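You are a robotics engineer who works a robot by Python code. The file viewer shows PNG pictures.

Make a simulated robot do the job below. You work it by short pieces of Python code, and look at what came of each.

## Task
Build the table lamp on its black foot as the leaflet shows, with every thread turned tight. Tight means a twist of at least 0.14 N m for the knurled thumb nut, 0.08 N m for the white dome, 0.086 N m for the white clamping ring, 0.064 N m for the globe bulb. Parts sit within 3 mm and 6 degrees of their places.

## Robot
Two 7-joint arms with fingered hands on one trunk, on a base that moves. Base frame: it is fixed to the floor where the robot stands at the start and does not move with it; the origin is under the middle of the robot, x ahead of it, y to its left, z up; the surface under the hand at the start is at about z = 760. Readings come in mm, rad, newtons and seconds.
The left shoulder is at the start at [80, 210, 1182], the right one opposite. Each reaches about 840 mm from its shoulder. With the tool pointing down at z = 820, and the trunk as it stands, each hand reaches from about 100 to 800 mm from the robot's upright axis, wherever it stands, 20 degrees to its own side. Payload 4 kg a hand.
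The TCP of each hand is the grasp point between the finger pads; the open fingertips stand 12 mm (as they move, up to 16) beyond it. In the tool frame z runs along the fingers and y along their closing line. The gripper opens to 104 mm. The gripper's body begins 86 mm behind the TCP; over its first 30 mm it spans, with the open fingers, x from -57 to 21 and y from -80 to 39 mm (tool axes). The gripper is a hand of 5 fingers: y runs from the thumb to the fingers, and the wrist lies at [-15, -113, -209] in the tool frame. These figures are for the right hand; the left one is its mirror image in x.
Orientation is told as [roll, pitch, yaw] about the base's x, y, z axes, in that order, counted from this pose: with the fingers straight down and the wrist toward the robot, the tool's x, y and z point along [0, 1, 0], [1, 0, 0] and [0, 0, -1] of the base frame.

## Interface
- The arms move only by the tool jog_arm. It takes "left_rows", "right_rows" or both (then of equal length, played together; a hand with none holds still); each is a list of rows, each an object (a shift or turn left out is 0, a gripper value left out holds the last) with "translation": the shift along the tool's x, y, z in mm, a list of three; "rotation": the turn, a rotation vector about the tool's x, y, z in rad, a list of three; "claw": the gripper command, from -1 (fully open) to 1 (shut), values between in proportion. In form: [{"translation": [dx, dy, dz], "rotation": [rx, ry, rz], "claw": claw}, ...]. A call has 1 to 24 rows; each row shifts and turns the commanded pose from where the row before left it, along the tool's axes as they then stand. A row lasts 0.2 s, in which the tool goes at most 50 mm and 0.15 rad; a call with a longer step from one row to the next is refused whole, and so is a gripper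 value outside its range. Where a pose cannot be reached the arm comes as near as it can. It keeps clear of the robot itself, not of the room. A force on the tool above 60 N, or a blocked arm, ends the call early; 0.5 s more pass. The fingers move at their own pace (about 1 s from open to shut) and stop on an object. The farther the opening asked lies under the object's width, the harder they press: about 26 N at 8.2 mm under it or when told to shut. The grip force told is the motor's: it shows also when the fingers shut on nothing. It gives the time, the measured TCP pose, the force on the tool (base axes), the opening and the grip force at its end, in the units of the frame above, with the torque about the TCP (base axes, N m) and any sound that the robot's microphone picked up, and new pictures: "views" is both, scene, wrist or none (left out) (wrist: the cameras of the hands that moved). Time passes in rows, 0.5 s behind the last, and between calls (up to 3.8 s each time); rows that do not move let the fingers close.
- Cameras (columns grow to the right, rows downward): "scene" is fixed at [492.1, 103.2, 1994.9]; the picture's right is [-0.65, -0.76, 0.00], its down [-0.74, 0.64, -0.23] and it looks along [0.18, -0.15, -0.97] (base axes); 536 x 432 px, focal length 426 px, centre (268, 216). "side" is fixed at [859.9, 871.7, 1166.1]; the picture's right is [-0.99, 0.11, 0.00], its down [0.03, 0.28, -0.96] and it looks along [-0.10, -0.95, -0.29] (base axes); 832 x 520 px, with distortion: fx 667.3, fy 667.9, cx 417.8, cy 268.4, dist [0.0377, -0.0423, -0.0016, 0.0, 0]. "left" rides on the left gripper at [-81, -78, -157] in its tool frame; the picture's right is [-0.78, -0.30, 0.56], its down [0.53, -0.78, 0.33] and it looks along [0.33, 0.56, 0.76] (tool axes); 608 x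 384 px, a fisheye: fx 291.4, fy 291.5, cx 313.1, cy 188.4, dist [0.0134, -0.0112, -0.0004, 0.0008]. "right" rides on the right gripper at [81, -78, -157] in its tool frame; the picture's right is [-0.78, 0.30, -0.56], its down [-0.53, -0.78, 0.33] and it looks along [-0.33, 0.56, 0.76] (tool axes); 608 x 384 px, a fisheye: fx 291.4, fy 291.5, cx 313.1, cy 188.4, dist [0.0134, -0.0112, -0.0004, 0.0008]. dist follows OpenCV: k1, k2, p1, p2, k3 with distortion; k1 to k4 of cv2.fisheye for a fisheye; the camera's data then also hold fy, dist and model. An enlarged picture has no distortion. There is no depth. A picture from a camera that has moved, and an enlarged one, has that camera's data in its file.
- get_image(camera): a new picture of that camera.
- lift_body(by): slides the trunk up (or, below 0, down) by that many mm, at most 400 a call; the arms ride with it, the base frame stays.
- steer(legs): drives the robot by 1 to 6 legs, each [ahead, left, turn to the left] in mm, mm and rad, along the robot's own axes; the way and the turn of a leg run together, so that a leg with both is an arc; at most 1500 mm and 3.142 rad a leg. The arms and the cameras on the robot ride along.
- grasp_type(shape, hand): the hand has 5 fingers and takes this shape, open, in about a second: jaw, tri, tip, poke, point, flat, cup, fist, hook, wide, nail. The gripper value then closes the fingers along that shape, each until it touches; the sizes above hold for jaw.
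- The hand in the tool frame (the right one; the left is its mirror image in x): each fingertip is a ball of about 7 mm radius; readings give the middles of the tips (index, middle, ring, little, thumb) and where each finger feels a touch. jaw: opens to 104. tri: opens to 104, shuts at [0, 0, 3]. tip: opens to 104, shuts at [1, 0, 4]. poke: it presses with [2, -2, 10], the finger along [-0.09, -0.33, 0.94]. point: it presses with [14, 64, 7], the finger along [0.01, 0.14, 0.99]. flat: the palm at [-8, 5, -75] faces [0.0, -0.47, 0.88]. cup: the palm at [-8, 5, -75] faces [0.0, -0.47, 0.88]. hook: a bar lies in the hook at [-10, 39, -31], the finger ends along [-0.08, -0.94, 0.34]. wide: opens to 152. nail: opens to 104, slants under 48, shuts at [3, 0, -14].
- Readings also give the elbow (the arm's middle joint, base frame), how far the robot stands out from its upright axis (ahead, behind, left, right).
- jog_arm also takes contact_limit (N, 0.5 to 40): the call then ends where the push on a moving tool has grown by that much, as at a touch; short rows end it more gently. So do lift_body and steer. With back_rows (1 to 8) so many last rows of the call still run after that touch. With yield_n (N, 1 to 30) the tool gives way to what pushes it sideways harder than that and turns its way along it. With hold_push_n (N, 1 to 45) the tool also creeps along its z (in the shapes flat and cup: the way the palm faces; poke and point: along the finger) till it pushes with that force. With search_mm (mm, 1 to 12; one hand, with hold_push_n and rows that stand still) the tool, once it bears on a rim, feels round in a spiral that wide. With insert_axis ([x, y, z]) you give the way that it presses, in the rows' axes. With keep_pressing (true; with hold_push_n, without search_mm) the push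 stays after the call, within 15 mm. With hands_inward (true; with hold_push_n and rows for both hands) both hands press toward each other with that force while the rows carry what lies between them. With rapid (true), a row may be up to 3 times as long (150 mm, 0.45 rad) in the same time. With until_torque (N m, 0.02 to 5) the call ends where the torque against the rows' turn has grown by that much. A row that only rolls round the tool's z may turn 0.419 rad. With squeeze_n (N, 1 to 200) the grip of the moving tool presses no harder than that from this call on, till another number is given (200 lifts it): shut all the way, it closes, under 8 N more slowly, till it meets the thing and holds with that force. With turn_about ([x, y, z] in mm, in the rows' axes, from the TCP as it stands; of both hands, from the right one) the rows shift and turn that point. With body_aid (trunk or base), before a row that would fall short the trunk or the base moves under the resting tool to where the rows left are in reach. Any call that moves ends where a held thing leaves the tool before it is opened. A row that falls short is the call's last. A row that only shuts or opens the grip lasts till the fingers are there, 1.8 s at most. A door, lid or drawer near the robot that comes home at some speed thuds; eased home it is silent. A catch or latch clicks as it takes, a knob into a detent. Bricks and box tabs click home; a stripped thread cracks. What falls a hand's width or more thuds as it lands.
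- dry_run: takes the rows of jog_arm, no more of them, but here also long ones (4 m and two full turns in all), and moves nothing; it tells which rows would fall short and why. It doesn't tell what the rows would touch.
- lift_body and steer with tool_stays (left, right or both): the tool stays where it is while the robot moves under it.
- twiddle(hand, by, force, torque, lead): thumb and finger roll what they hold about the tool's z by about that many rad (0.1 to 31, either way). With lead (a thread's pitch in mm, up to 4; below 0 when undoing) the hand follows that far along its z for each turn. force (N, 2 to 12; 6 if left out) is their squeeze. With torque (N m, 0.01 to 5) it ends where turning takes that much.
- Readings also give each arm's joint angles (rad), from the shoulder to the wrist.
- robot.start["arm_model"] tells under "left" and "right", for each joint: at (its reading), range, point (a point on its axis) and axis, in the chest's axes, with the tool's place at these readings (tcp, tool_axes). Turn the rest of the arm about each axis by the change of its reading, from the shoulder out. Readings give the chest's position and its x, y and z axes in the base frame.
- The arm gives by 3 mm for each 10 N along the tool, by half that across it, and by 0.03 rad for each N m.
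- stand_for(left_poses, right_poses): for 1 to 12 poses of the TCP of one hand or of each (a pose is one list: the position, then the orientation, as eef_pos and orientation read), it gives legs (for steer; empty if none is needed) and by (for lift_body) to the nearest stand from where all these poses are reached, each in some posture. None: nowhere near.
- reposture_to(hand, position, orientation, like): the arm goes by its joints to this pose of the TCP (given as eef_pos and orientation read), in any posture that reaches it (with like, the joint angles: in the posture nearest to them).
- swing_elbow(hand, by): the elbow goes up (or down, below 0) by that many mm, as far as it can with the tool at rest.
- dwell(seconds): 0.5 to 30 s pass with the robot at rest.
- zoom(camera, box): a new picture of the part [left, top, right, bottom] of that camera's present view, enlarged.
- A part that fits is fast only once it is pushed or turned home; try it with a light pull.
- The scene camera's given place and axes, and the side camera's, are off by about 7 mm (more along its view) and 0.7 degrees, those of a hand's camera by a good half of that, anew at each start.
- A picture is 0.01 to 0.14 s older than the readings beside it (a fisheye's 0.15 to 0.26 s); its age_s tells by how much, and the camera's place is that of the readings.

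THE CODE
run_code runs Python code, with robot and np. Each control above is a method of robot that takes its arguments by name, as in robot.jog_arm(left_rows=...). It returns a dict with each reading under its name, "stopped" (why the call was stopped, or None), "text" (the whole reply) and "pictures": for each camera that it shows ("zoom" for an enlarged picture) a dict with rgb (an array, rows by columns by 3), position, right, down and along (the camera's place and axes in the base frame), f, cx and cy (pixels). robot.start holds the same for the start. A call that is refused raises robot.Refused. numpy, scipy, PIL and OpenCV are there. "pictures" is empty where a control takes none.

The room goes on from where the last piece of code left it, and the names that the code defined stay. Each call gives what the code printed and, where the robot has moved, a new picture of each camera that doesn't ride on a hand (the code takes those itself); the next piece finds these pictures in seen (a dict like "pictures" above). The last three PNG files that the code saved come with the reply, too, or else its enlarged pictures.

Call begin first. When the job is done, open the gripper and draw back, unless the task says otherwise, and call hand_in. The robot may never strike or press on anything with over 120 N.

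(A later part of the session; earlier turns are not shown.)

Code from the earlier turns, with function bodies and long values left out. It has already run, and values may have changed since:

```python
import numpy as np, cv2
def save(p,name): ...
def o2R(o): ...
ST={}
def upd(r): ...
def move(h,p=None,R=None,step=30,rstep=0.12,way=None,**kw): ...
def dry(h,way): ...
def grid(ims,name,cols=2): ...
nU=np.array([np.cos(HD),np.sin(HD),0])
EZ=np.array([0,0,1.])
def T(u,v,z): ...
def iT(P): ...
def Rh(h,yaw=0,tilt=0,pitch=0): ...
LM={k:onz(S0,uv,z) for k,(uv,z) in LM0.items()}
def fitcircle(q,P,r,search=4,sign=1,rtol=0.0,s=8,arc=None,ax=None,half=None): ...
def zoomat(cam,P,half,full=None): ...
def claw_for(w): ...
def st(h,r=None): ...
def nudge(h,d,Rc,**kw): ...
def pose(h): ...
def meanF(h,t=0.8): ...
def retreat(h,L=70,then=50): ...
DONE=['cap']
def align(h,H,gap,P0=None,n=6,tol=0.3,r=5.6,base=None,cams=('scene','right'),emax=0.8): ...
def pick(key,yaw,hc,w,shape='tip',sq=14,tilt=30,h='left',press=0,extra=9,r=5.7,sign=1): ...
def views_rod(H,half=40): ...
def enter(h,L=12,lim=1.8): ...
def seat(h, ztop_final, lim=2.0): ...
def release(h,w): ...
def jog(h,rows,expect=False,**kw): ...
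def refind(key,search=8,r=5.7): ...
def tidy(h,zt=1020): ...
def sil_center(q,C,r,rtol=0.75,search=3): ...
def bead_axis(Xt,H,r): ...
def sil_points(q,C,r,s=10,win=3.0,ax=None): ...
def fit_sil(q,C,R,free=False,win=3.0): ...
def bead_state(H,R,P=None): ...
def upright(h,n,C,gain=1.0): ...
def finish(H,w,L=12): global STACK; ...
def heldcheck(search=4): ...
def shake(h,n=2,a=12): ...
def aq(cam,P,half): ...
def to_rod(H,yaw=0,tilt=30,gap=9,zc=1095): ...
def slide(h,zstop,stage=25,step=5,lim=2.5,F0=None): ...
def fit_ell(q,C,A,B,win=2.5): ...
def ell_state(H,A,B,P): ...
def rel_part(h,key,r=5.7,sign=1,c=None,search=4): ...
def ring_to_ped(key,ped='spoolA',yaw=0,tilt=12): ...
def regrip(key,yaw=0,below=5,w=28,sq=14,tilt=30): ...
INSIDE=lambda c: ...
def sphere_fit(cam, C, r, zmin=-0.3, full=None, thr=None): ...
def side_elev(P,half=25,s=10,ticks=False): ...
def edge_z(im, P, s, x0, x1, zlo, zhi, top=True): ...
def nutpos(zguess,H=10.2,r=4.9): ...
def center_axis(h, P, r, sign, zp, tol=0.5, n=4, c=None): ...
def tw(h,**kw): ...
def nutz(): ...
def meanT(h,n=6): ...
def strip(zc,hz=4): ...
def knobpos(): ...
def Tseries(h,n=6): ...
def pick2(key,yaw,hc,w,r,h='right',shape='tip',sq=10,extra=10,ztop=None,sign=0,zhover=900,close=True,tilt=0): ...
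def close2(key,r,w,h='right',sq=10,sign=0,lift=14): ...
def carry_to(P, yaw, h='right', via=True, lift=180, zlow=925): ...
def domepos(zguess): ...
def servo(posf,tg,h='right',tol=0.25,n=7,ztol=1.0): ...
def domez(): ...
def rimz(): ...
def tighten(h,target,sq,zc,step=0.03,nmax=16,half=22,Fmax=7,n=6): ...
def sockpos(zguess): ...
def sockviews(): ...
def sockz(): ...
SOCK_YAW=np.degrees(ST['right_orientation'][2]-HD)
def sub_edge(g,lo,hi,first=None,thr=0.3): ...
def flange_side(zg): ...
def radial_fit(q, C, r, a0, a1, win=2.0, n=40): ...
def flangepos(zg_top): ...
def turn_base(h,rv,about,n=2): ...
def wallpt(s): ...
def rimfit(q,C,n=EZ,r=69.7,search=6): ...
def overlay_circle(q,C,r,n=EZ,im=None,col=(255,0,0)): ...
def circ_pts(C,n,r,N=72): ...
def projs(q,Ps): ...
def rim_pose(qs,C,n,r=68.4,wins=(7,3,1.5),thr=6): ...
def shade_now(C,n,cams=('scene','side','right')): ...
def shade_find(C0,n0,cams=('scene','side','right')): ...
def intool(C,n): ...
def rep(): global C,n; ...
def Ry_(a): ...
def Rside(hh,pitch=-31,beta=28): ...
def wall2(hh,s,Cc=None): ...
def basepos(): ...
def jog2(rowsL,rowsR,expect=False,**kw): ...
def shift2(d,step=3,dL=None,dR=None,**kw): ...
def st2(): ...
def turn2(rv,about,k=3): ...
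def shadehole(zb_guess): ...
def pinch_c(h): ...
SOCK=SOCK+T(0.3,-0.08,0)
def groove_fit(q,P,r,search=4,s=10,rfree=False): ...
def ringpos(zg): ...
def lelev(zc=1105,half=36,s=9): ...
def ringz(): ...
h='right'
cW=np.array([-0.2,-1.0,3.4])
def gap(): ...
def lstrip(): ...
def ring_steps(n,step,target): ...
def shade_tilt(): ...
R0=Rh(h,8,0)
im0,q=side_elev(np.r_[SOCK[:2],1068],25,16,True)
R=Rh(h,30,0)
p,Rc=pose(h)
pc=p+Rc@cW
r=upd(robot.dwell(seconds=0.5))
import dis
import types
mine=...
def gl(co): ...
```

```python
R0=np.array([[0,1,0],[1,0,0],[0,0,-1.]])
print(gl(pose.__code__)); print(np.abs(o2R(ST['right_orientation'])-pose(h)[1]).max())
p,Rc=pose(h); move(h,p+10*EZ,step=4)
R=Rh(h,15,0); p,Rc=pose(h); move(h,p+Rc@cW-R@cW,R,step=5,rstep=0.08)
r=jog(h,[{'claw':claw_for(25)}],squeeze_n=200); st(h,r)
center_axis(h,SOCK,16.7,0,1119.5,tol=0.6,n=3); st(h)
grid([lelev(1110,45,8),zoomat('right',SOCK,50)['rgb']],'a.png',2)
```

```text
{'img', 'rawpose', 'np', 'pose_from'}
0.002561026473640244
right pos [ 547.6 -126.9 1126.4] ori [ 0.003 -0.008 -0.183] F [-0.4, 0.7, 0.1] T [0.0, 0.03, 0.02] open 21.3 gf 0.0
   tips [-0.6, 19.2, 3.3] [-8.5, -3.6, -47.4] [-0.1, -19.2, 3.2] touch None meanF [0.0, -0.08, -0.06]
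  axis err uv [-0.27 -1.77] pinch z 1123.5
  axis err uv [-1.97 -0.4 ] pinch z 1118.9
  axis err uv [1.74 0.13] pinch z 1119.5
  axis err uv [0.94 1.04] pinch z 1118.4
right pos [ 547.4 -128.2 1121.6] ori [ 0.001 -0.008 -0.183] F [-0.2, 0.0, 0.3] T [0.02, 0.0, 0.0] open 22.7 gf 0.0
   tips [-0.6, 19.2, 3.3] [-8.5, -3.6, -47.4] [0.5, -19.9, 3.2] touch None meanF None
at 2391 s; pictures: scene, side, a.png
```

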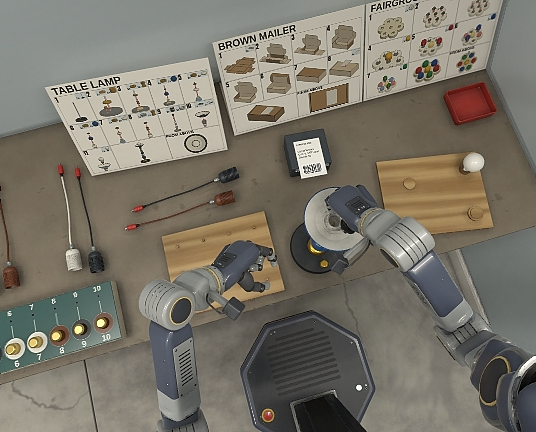

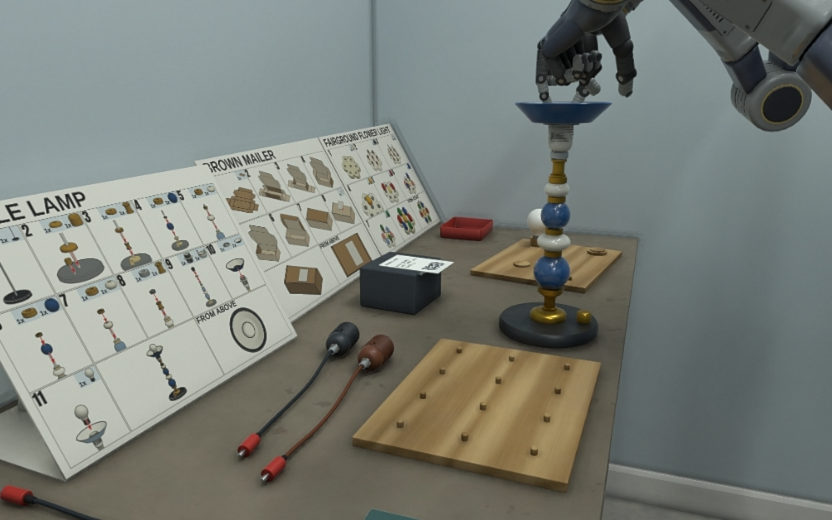

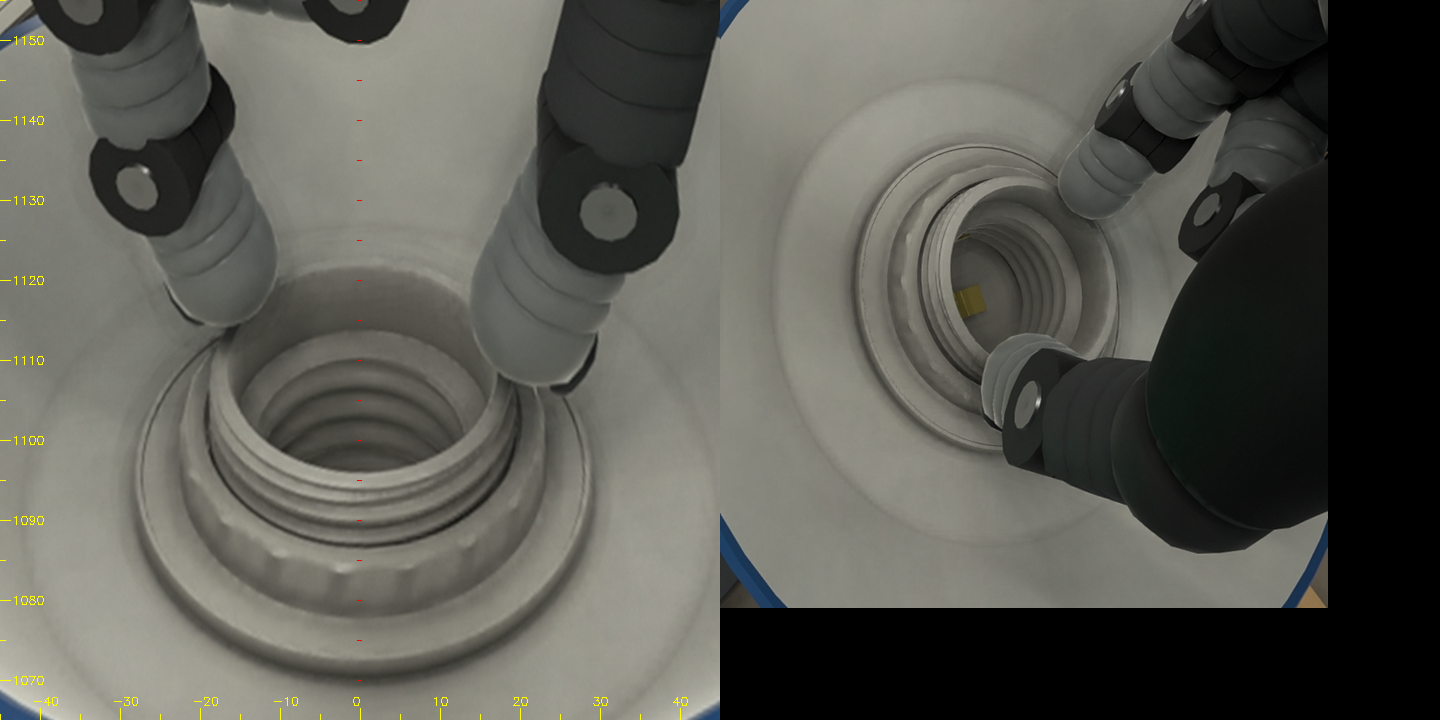

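```python
def gstrip():
    im,q=side_elev(np.r_[SOCK[:2],1067],22,16); m=im.shape[0]; return im[m//2-70:m//2+70]
p,Rc=pose(h); nudge(h,T(0.5,0.6,-1.0),Rc); strips=[gstrip()]
for i in range(14):
    r=nudge(h,-1.0*EZ,Rc); Tq,F,_=meanT(h,2); print(ST['right_eef_pos'],'F',iT(F).round(1),(ST.get('right_touch') or [None]*5)[::4],end=' '); im=shade_tilt(); strips.append(gstrip())
    if F[2]>18 or np.linalg.norm(F[:2])>3: break
grid(strips,'a.png',2)
```

```text
[549.1, -128.2, 1121.4] F [-0.2 -0.2  0. ] [None, None] rim left x -70.0 z 1120.31  right x 71.5 z 1122.88  tilt 1.04 deg centre 0.75
[549.5, -128.1, 1121.1] F [ 0.8 -0.3  0.6] [None, [0.2, -20.3, 11.0]] rim left x -70.1 z 1120.12  right x 71.5 z 1122.94  tilt 1.14 deg centre 0.69
[547.4, -127.5, 1120.5] F [0.1 0.7 3.4] [None, [-0.3, -20.5, 10.0]] rim left x -69.6 z 1120.61  right x 71.8 z 1122.56  tilt 0.79 deg centre 1.06
[548.4, -127.3, 1119.5] F [-0.8 -0.5  3.8] [[-1.5, 18.7, 11.3], [0.6, -17.9, 9.6]] rim left x -69.9 z 1120.38  right x 71.5 z 1122.81  tilt 0.99 deg centre 0.81
[548.0, -127.4, 1119.4] F [-0.4  0.3  6.3] [[0.4, 17.9, 10.2], [0.6, -18.3, 9.9]] rim left x -70.1 z 1120.25  right x 71.4 z 1123.06  tilt 1.14 deg centre 0.62
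[548.4, -127.3, 1119.6] F [-1.4 -0.3  8.6] [[0.0, 17.8, 10.7], [-0.3, -18.2, 10.5]] rim left x -70.0 z 1120.25  right x 71.4 z 1123.00  tilt 1.11 deg centre 0.69
[548.3, -127.5, 1119.5] F [-1.6  0.7 10.8] [[-0.6, 18.0, 9.9], [0.3, -17.3, 10.3]] rim left x -69.9 z 1120.31  right x 71.4 z 1122.88  tilt 1.04 deg centre 0.75
[548.1, -127.2, 1119.4] F [-1.5 -0.4 13.5] [[-0.9, 18.1, 9.9], [-0.2, -17.7, 9.3]] rim left x -70.0 z 1120.31  right x 71.4 z 1122.94  tilt 1.06 deg centre 0.69
[548.0, -127.0, 1119.2] F [-2.1 -0.3 17.3] [[-0.4, 18.4, 9.8], [-0.4, -17.8, 10.5]] rim left x -69.9 z 1120.50  right x 71.5 z 1122.62  tilt 0.86 deg centre 0.81
[546.3, -127.9, 1118.1] F [-2.3  0.6 17.1] [[-0.1, 19.6, 9.5], [-0.1, -17.5, 9.9]] rim left x -69.8 z 1120.50  right x 71.5 z 1122.50  tilt 0.81 deg centre 0.88
[546.3, -127.6, 1118.0] F [-1.6  0.4 19.3] [[0.3, 18.6, 10.0], [-1.1, -17.8, 9.9]] rim left x -69.8 z 1120.50  right x 71.6 z 1122.31  tilt 0.73 deg centre 0.94
at 2407 s; pictures: scene, side, a.png
```

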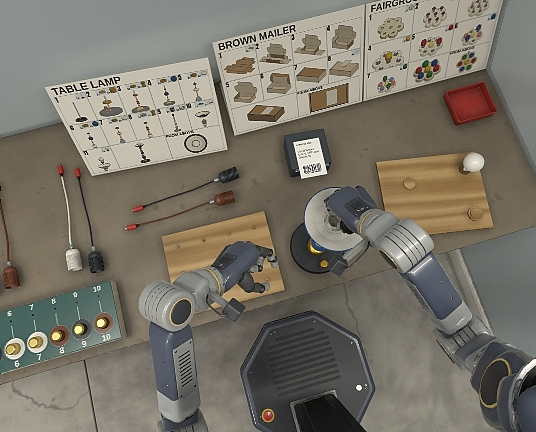

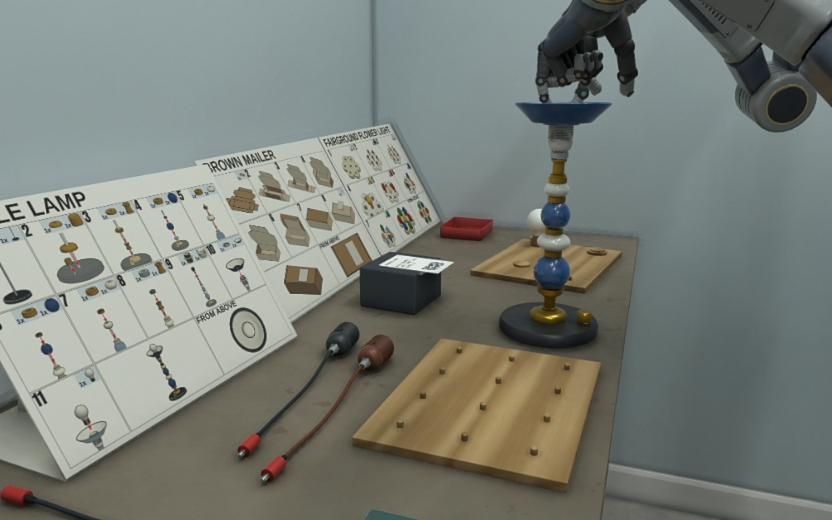

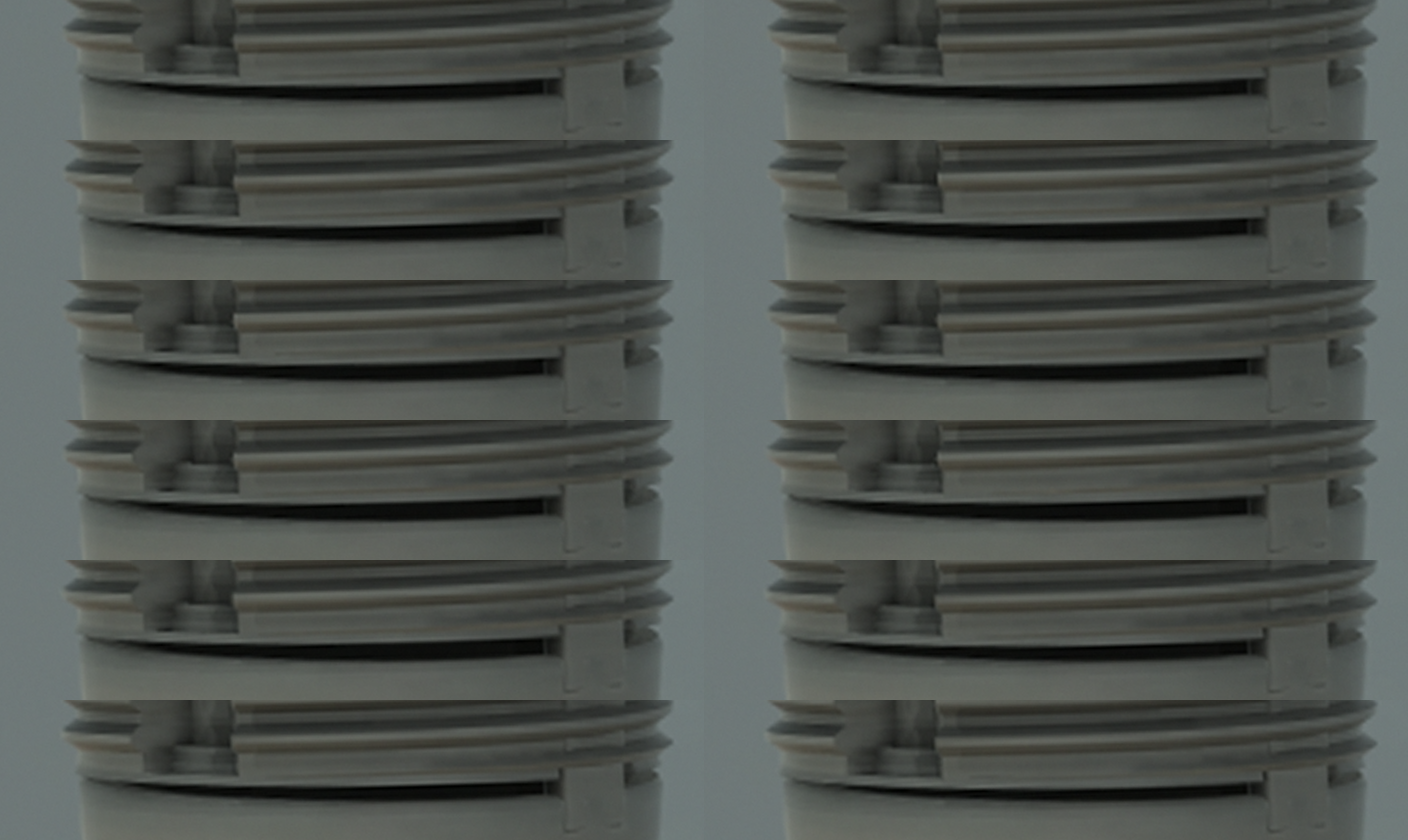

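```python
strips=[gstrip()]
for i in range(8):
    r=nudge(h,-1.0*EZ+(0.5*nU if i==0 else 0),Rc); Tq,F,_=meanT(h,2); print(ST['right_eef_pos'],'F',iT(F).round(1),(ST.get('right_touch') or [None]*5)[::4],end=' '); im=shade_tilt(); strips.append(gstrip())
    if F[2]>30 or np.linalg.norm(F[:2])>4: break
grid(strips,'a.png',2)
```

```text
[546.3, -127.7, 1117.9] F [-2.   1.  21.4] [[0.2, 18.3, 9.6], [-0.6, -17.7, 9.3]] rim left x -69.6 z 1120.69  right x 71.9 z 1122.00  tilt 0.53 deg centre 1.12
[546.7, -125.7, 1118.9] F [-2.5  0.7 23.2] [[-0.5, 17.9, 9.8], [-1.3, -17.6, 9.7]] rim left x -69.5 z 1120.56  right x 72.0 z 1121.56  tilt 0.40 deg centre 1.25
[546.5, -125.5, 1118.8] F [-2.4  0.8 25.4] [[-0.1, 18.8, 9.7], [0.6, -18.0, 9.8]] rim left x -69.5 z 1120.56  right x 72.0 z 1121.25  tilt 0.28 deg centre 1.25
[546.4, -125.4, 1118.7] F [-2.2  1.3 27.5] [[0.4, 18.7, 10.1], [-0.3, -17.7, 10.4]] rim left x -69.5 z 1120.69  right x 72.2 z 1121.00  tilt 0.13 deg centre 1.38
[547.4, -127.4, 1117.3] F [-2.   0.6 28.1] [[0.3, 18.3, 10.0], [0.1, -17.9, 10.2]] rim left x -69.5 z 1120.56  right x 72.4 z 1120.75  tilt 0.08 deg centre 1.44
[547.3, -127.3, 1117.7] F [-2.8  1.2 29.1] [[-0.1, 18.1, 9.8], [-0.7, -18.2, 9.2]] rim left x -69.5 z 1120.50  right x 72.1 z 1120.81  tilt 0.13 deg centre 1.31
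[547.2, -126.4, 1117.4] F [-2.7  0.5 31.3] [[-0.4, 17.6, 10.0], [-1.0, -18.0, 8.9]] rim left x -69.5 z 1120.44  right x 72.2 z 1120.88  tilt 0.18 deg centre 1.38
at 2418 s; pictures: scene, side, a.png
```

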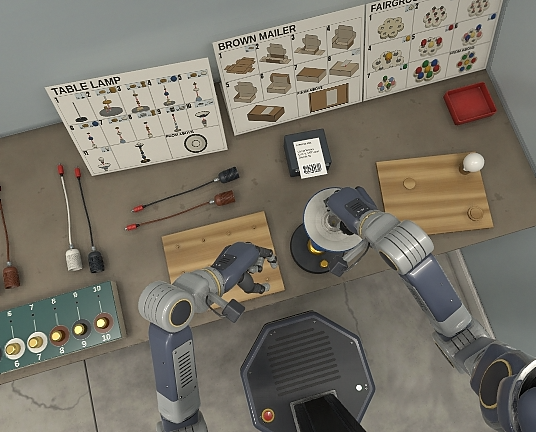

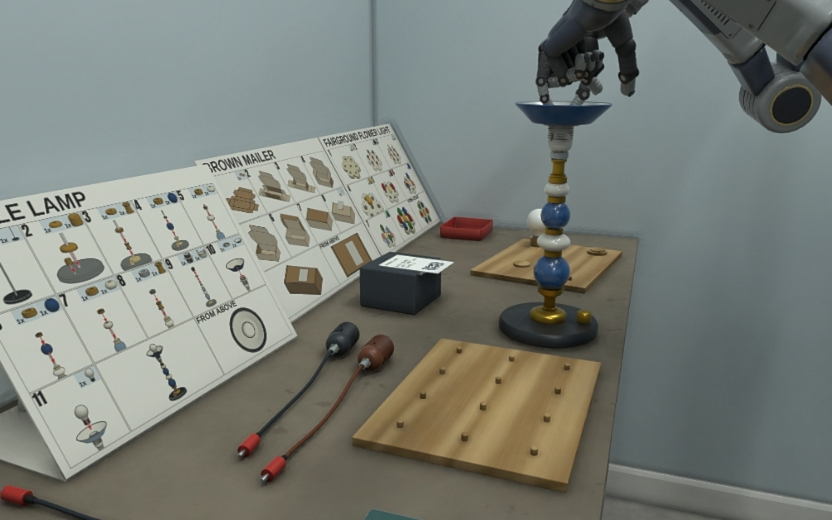

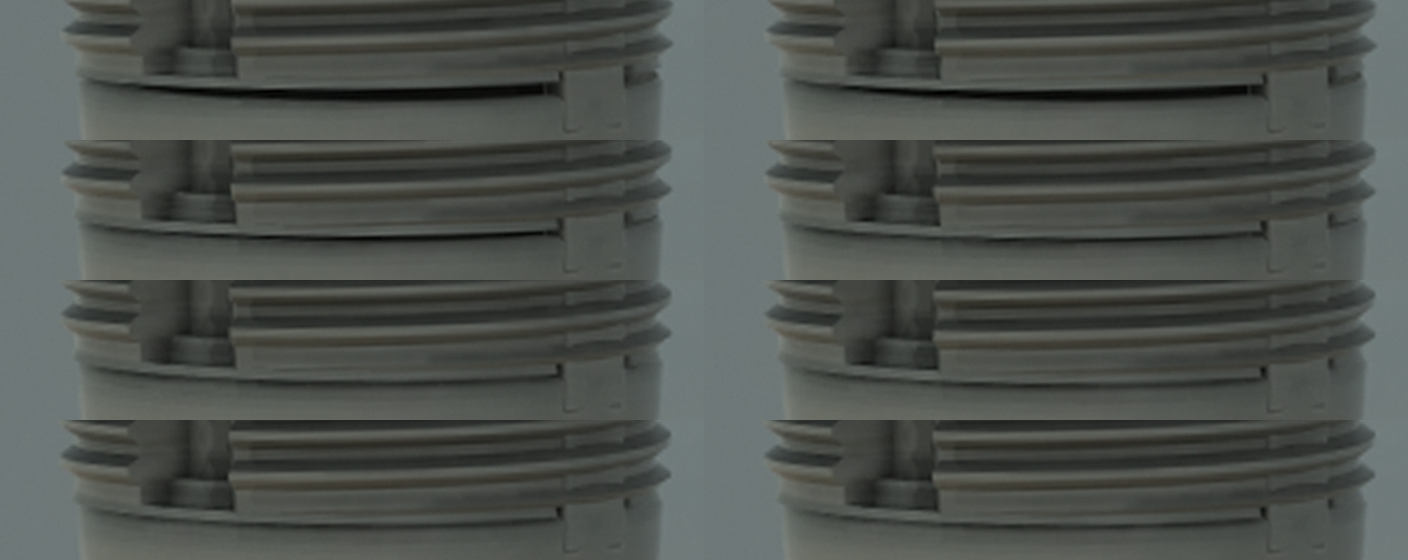

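```python
print(ST.keys())
strips=[gstrip()]
for i in range(7):
    r=nudge(h,3.0*EZ,Rc); Tq,F,_=meanT(h,1); print(ST['right_eef_pos'],'F',iT(F).round(1),end=' '); im=shade_tilt(); strips.append(gstrip())
grid(strips,'a.png',2); st(h); print(knobpos())
save(side_elev(np.r_[SOCK[:2],1068],25,16,True)[0],'b.png')
```

```text
dict_keys(['stopped', 'text', 'time', 'left_eef_pos', 'left_orientation', 'left_ft_force', 'left_ft_torque', 'left_opening', 'left_gripper_force', 'left_shape', 'left_fingertips', 'left_joint angles', 'left_elbow', 'right_eef_pos', 'right_orientation', 'right_ft_force', 'right_ft_torque', 'right_opening', 'right_gripper_force', 'right_shape', 'right_fingertips', 'right_joint angles', 'right_elbow', 'trunk travel left (down, up)', 'robot x, y, heading', 'stands out', 'chest position', 'chest axes', 'arm_model', "left joints allow a turn about the tool's z of", "right joints allow a turn about the tool's z of", 'stopped in row 8 (left hand)', 'stopped in row 7 (left hand)', 'stopped in row 5 (left hand)', 'stopped in row 6 (left hand)', 'stopped in row 10 (left hand)', 'stopped in row 12 (left hand)', 'left hand out of reach, approached as far as the arm can', 'stopped in row 9 (left hand)', 'stopped in row 17 (right hand)', 'heard', 'stopped in row 11 (left hand)', 'stopped in row 4 (left hand)', 'stopped in row 2 (left hand)', 'stopped in row 1 (left hand)', 'stopped in row 3 (left hand)', 'stopped in row 10 (right hand)', 'stopped in row 12 (right hand)', 'fingers rolled', 'strokes', 'stopped in row 9 (right hand)', 'stopped in row 6 (right hand)', 'stopped in row 8 (right hand)', 'left_mean force', 'right_touch', 'right_mean force'])
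[547.4, -126.8, 1117.6] F [-1.9  2.  24.7] rim left x -69.5 z 1120.44  right x 72.2 z 1120.88  tilt 0.18 deg centre 1.38
[547.6, -126.8, 1118.3] F [-3.1  0.7 19. ] rim left x -69.5 z 1120.44  right x 72.2 z 1120.88  tilt 0.18 deg centre 1.38
[547.5, -127.0, 1118.5] F [-1.4  1.  15.1] rim left x -69.6 z 1120.56  right x 72.4 z 1120.69  tilt 0.05 deg centre 1.38
[547.9, -127.2, 1118.7] F [-1.6  1.2  7.8] rim left x -69.6 z 1120.56  right x 72.2 z 1120.88  tilt 0.13 deg centre 1.31
[549.1, -127.7, 1118.6] F [-0.7  1.2  3.1] rim left x -69.5 z 1120.62  right x 72.4 z 1120.81  tilt 0.08 deg centre 1.44
STOPPED: stopped in row 1 (right hand): the held thing left the tool; the comma
right pos [ 547.8 -127.8 1120.2] ori [ 0.    -0.005 -0.183] F [0.7, -0.6, -0.9] T [0.01, 0.02, 0.0] open 26.3 gf 0.1
   tips [-0.2, 18.4, 3.7] [-8.7, -3.8, -46.9] [-0.3, -19.7, 3.3] touch None meanF None
Traceback (most recent call last):
  File "code218", line 4, in <module>
    r=nudge(h,3.0*EZ,Rc); Tq,F,_=meanT(h,1); print(ST['right_eef_pos'],'F',iT(F).round(1),end=' '); im=shade_tilt(); strips.append(gstrip())
  File "code46", line 6, in nudge
    def nudge(h,d,Rc,**kw): return jog(h,[{'translation':[float(t) for t in Rc.T@np.asarray(d,float)]}],**kw)
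                                   ~~~^^^^^^^^^^^^^^^^^^^^^^^^^^^^^^^^^^^^^^^^^^^^^^^^^^^^^^^^^^^^^^^^^^^^^^^
  File "code68", line 11, in jog
    if not expect or 'left the tool' in r['stopped']: st(h,r); raise Halt(r['stopped'])
                                                               ^^^^^^^^^^^^^^^^^^^^^^^^
Halt: stopped in row 1 (right hand): the held thing left the tool; the commanded pose is now the measured one
at 2425 s; pictures: scene, side, 5234_zoom.png, 5238_zoom.png, 5240_zoom.png
```

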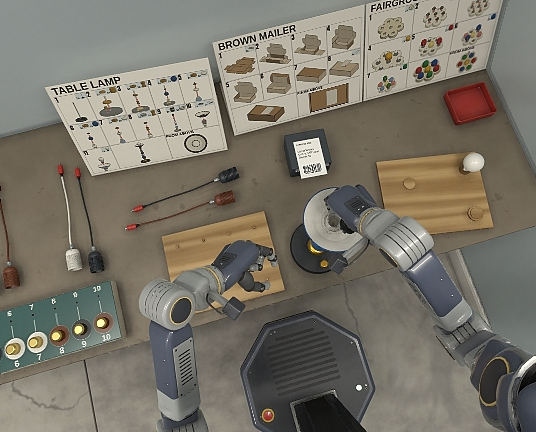

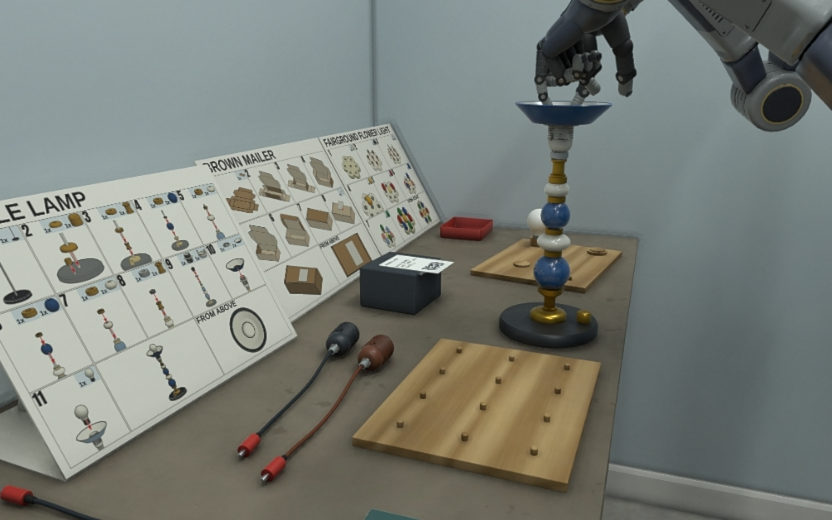

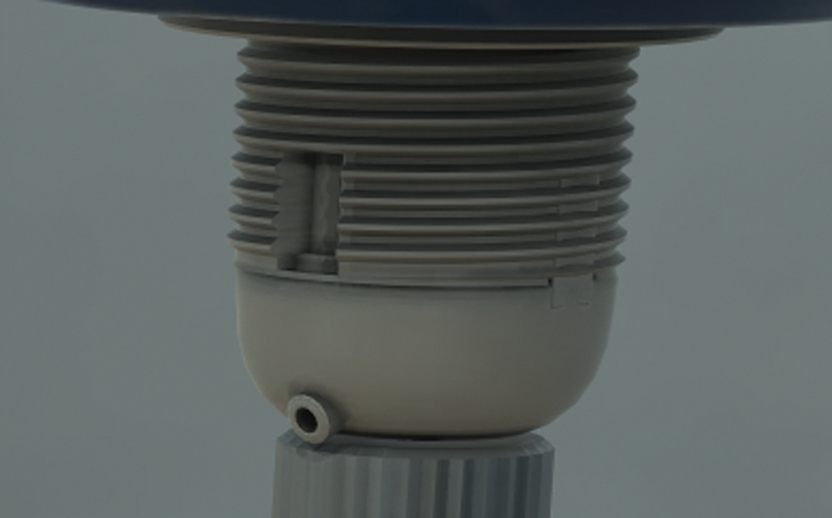

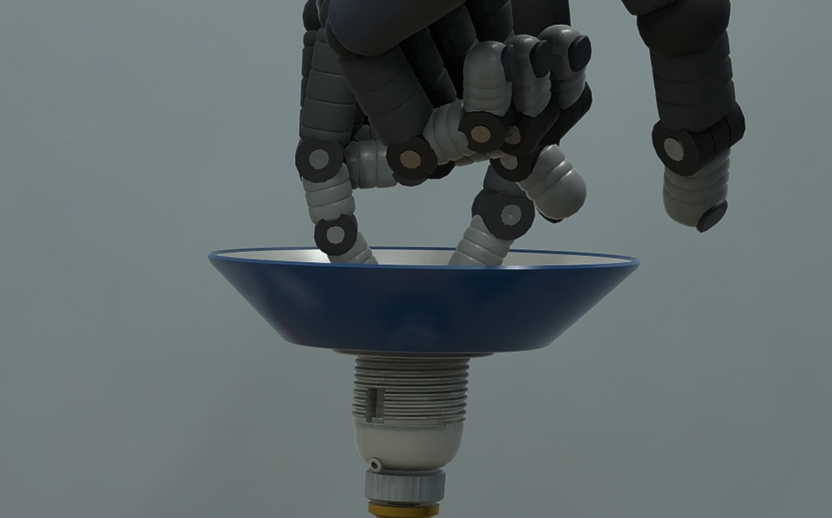

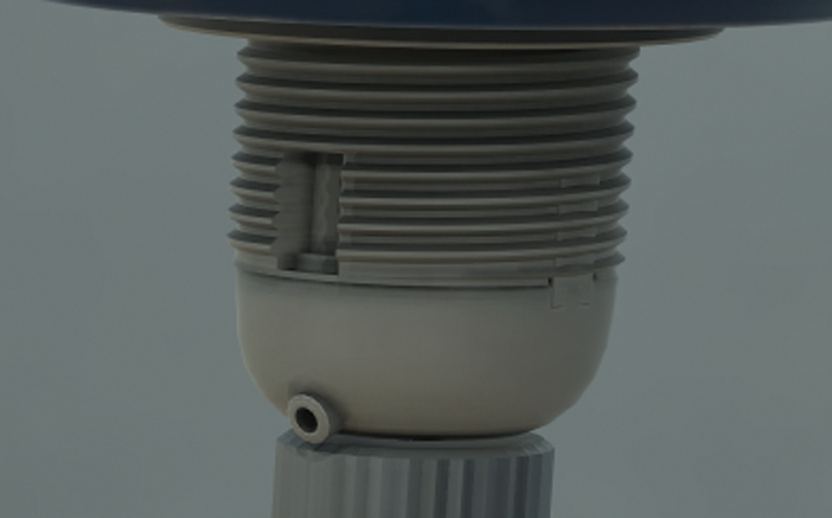

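```python
print(ST['heard'])
p,Rc=pose(h); move(h,p+45*EZ,step=8); st(h); im=shade_tilt(); print(knobpos())
B=LM['bulb'].copy(); print('bulb',iT(B))
for yaw in (-45,-30,-15,0,15):
    R=Rh(h,yaw,0)
    t=dry(h,[(T(560,-60,1165),Rh(h,0,0)),(T(600,-300,1080),R),(np.r_[B[:2],930],R),(np.r_[B[:2],830],R)]); print(yaw,t[:400])
save(side_elev(np.r_[SOCK[:2],1085],80,5,True)[0],'b.png')
```

```text
snap
right pos [ 548.9 -128.  1164.9] ori [ 0.    -0.005 -0.183] F [0.0, -0.1, 0.2] T [0.0, 0.03, 0.01] open 26.3 gf 0.1
   tips [-0.2, 18.4, 3.7] [-8.7, -3.8, -46.9] [-0.3, -19.7, 3.3] touch None meanF None
rim left x -69.5 z 1120.62  right x 72.4 z 1120.81  tilt 0.08 deg centre 1.44
(array([491.3, 121.2, 802. ]), np.float64(9.35), 0.97)
bulb [ 654.  -381.   861.5]
-45 right hand would fall short: row 4 (row 4: joint 4 at its end (1 is at the shoulder); short by 26.0 mm and 0.0 rad; the last pose is in reach with the trunk moved by -150.0 mm; with body_aid the robot looks for a place from which the rows are in reach)
right fingertips at the last pose, as now bent (base frame): [[431.0, -644.0, 827.0], [415.0, -625.0, 878.0], [399.0, -627.0, 886.0], [387.0, -629.
-30 right hand would fall short: row 4 (row 4: joint 4 at its end (1 is at the shoulder); short by 38.0 mm and 0.0 rad; the last pose is in reach with the trunk moved by -150.0 mm; with body_aid the robot looks for a place from which the rows are in reach)
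right fingertips at the last pose, as now bent (base frame): [[435.0, -641.0, 827.0], [415.0, -627.0, 878.0], [400.0, -634.0, 886.0], [389.0, -639.
-15 right hand would fall short: row 4 (row 4: joint 4 at its end (1 is at the shoulder); short by 63.0 mm and 0.0 rad; the last pose is in reach with the trunk moved by -200.0 mm; with body_aid the robot looks for a place from which the rows are in reach)
right fingertips at the last pose, as now bent (base frame): [[439.0, -638.0, 827.0], [416.0, -630.0, 878.0], [403.0, -640.0, 886.0], [394.0, -648.
0 right hand would fall short: row 4 (row 4: joint 4 at its end (1 is at the shoulder); short by 101.0 mm and 0.0 rad; the last pose is in reach with the trunk moved by -250.0 mm; with body_aid the robot looks for a place from which the rows are in reach)
right fingertips at the last pose, as now bent (base frame): [[442.0, -634.0, 827.0], [417.0, -632.0, 878.0], [407.0, -645.0, 886.0], [400.0, -655
15 right hand would fall short: row 3, 4 (row 3: joint 4 at its end (1 is at the shoulder); short by 31.0 mm and 0.0 rad; the last pose is in reach with the trunk moved by -200.0 mm; with body_aid the robot looks for a place from which the rows are in reach)
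right fingertips at the last pose, as now bent (base frame): [[443.0, -629.0, 827.0], [419.0, -634.0, 878.0], [413.0, -649.0, 886.0], [409.0, -6
at 2426 s; pictures: scene, side, b.png
```

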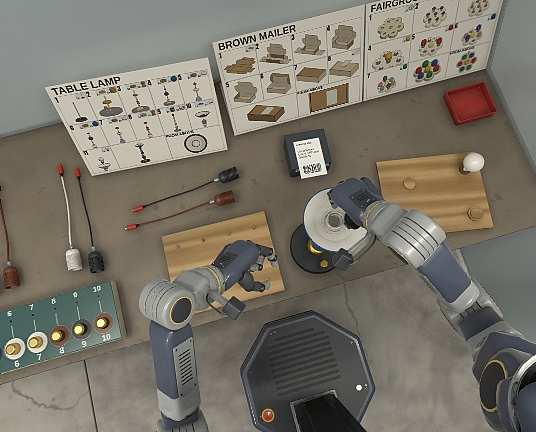

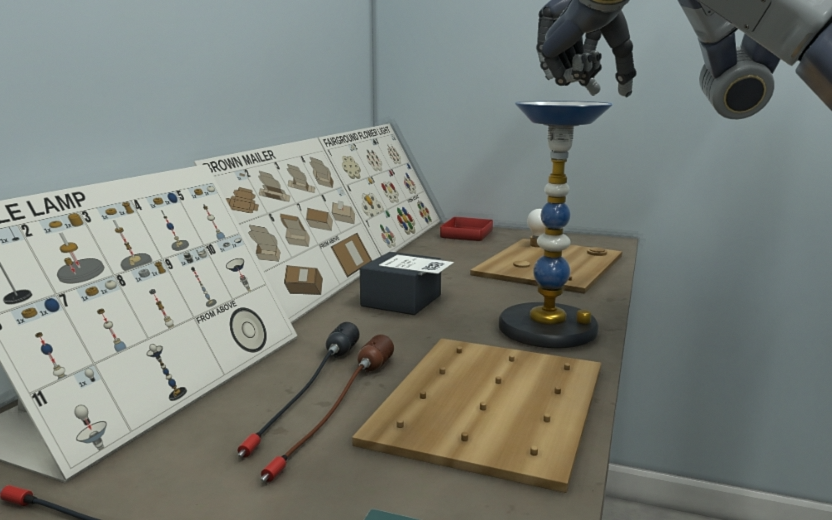

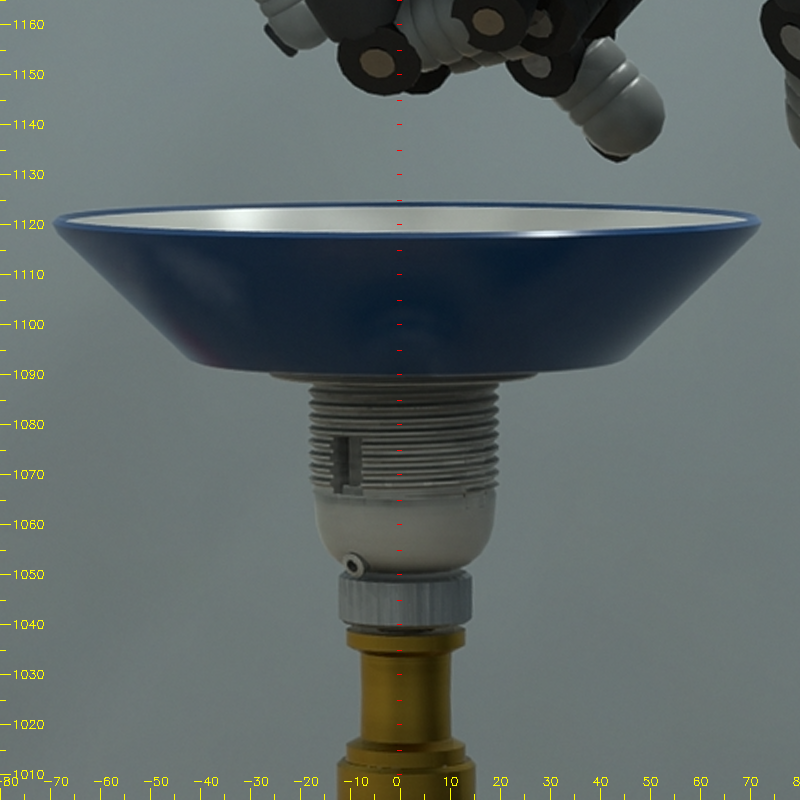

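```python
print(DONE)
R=Rh(h,-30,0); way=[(T(560,-60,1170),Rh(h,0,0)),(T(580,-300,1165),R)]
print(dry(h,way)[:60]); move(h,way=way,step=25,rstep=0.08); st(h)
print(dry('left',[(T(470,380,1145),None)])[:60]); move('left',T(470,380,1145),step=20); st('left')
upd(robot.grasp_type(shape='tri',hand=h)); jog(h,[{'claw':claw_for(70)}],squeeze_n=200)
# socket centre with the hands away
q=aq('scene',SOCK,40); X,rr,sc,vis=fitcircle(q,SOCK,16.7,3,0); print('socket',iT(X).round(2),rr,sc)
r=upd(robot.lift_body(by=-200)); print(r['stopped']); st(h,r); print(ST['chest position'],iT(ST['right_elbow']),iT(ST['left_elbow']))
C=B-27.5*EZ
q1=zoomat('right',C-20*EZ,70); q2=zoomat('scene',C-20*EZ,70); q3=zoomat('side',C-20*EZ,70)
grid([q1['rgb'],q2['rgb'],q3['rgb'],vis],'a.png',2)
```

```text
['cap', 'knob', 'spoolB', 'disc', 'bigblue', 'ringD', 'bigwhite', 'ringA', 'smallblue', 'ringB', 'smallwhite', 'ringC', 'spoolA', 'nut', 'dome', 'socket', 'shade', 'ring']
every row is in reach
right fingertips at the last pose, as 
right pos [ 393.1 -520.8 1165.4] ori [-0.001 -0.003 -0.971] F [-0.1, -0.5, 0.8] T [0.01, -0.01, -0.01] open 26.3 gf 0.1
   tips [-0.2, 18.4, 3.7] [-8.7, -3.8, -46.9] [-0.3, -19.7, 3.3] touch None meanF None
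every row is in reach
left fingertips at the last pose, as n
left pos [ 588.9  141.2 1144.4] ori [-0.613 -0.004 -1.051] F [0.3, 0.1, 0.0] T [0.02, -0.01, 0.01] open 30.2 gf 0.1
   tips [0.2, 22.1, 4.2] [8.7, -3.6, -47.2] [0.4, -23.0, 3.0] touch None meanF None
socket [ 548.62  121.03 1109.5 ] 16.7 1.0597556859652315
None
right pos [ 392.5 -520.7  967.4] ori [ 0.     0.    -0.969] F [-0.4, 0.2, 0.4] T [-0.03, 0.02, 0.02] open 69.0 gf 0.1
   tips [9.0, 41.9, 4.2] [-9.1, 41.5, 4.1] [-0.3, -43.0, 3.8] touch None meanF None
[209.4, 152.1, 1220.3] [ 262.0718588  -152.45074886  981.5       ] [200.65971398 540.08048399 937.4       ]
at 2438 s; pictures: scene, side, a.png
```

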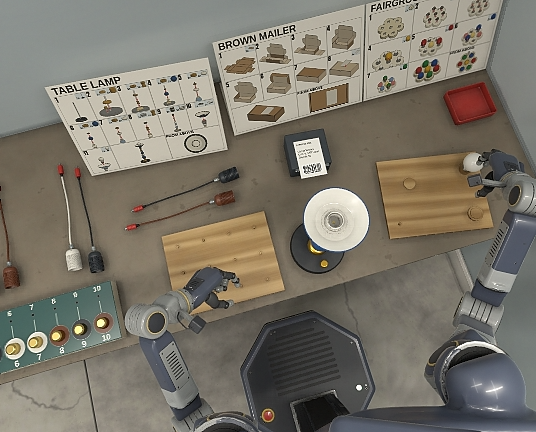

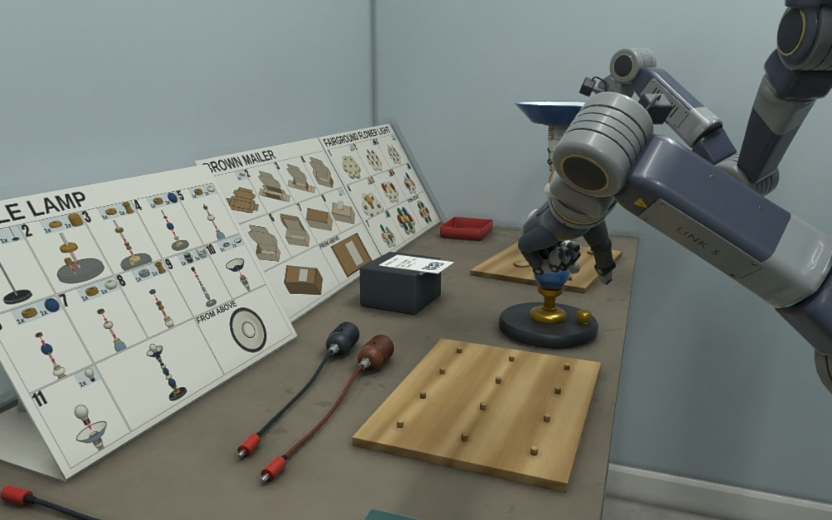

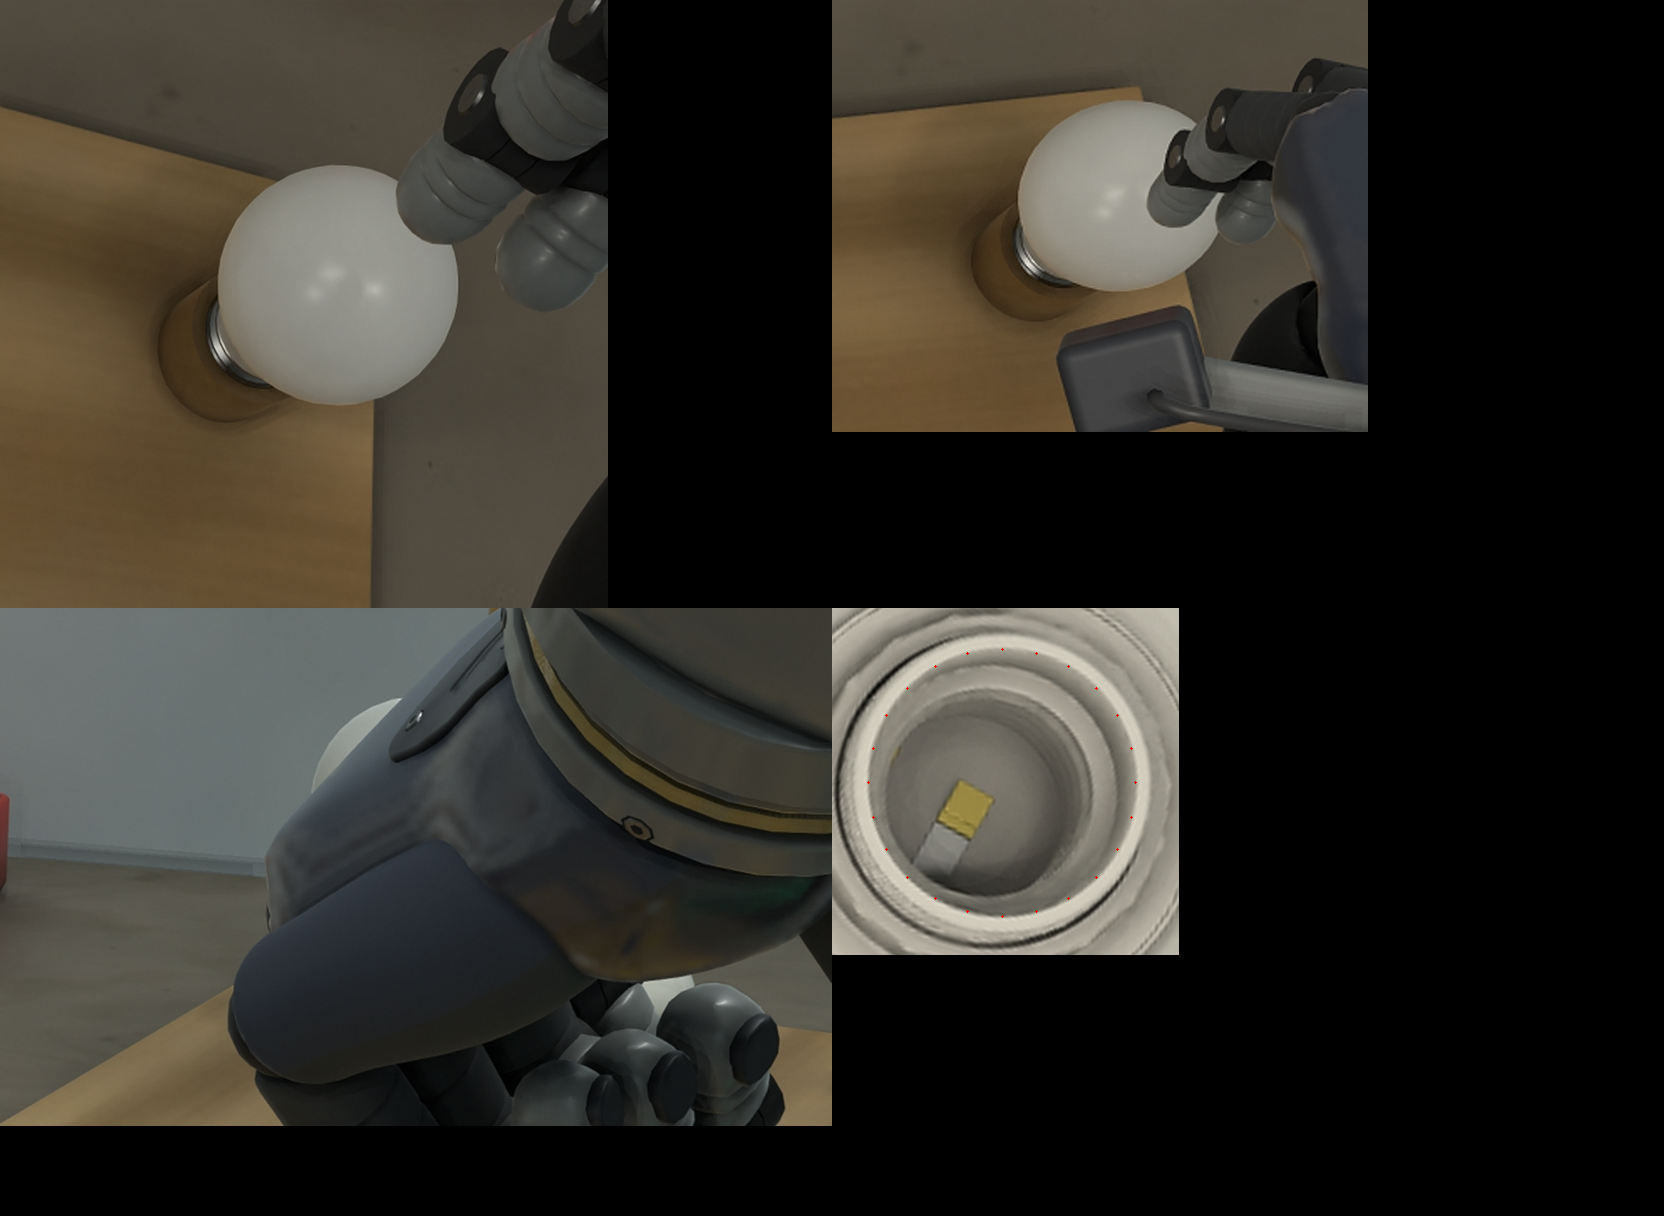

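```python
obs=[]
def bfit(C,r=27):
    q,X,rr,sc,vis=sphere_fit('right',C,r); d=X-q['position']; L=np.linalg.norm(d); obs.append((q['position'].copy(),d/L,rr/L)); print('  globe',iT(X).round(1),'r %.2f sc %.2f'%(rr,sc)); return X,vis
def btri():
    A=np.zeros((3,3)); b=np.zeros(3)
    for o,d,_ in obs: M=np.eye(3)-np.outer(d,d); A+=M; b+=M@o
    X=np.linalg.solve(A,b); print('tri',iT(X).round(2),'r',[round(np.linalg.norm(X-o)*np.sin(np.arctan(t)),2) for o,d,t in obs],'miss',[round(np.linalg.norm(np.cross(X-o,d)),2) for o,d,t in obs]); return X
X,v1=bfit(C)
R=Rh(h,-30,0); c3=pinch_c(h)
way=[(np.r_[C[:2],930]-R@c3,R)]; print(dry(h,way+[(np.r_[C[:2],828]-R@c3,R)])[:200])
move(h,way=way,step=20); X,v2=bfit(C)
move(h,np.r_[C[:2],885]-R@c3,step=8,contact_limit=2); X,v3=bfit(C)
Cb=btri(); st(h)
grid([v1,v2,v3,zoomat('right',C-10*EZ,70)['rgb']],'a.png',2)
```

```text
globe [ 651.7 -377.9  831.2] r 27.13 sc 0.99
every row is in reach
right fingertips at the last pose, as now bent (base frame): [[457.0, -656.0, 828.0], [442.0, -666.0, 828.0], [401.0, -635.0, 887.0], [392.0, -640.0, 894.0], [402.0, -591.0, 829.
  globe [ 653.8 -378.3  832.8] r 27.13 sc 0.98
  globe [ 653.5 -377.   831.9] r 27.13 sc 1.49
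tri [ 654.57 -381.83  823.83] r [np.float64(27.7), np.float64(27.93), np.float64(28.01)] miss [np.float64(0.75), np.float64(0.27), np.float64(0.81)]
right pos [ 425.2 -626.6  887.5] ori [-0.001  0.001 -0.971] F [0.9, -0.1, -0.2] T [0.02, 0.0, 0.01] open 68.8 gf 0.0
   tips [9.0, 41.9, 4.2] [-9.1, 41.5, 4.1] [-0.3, -43.0, 3.8] touch None meanF None
at 2442 s; pictures: scene, side, a.png
```

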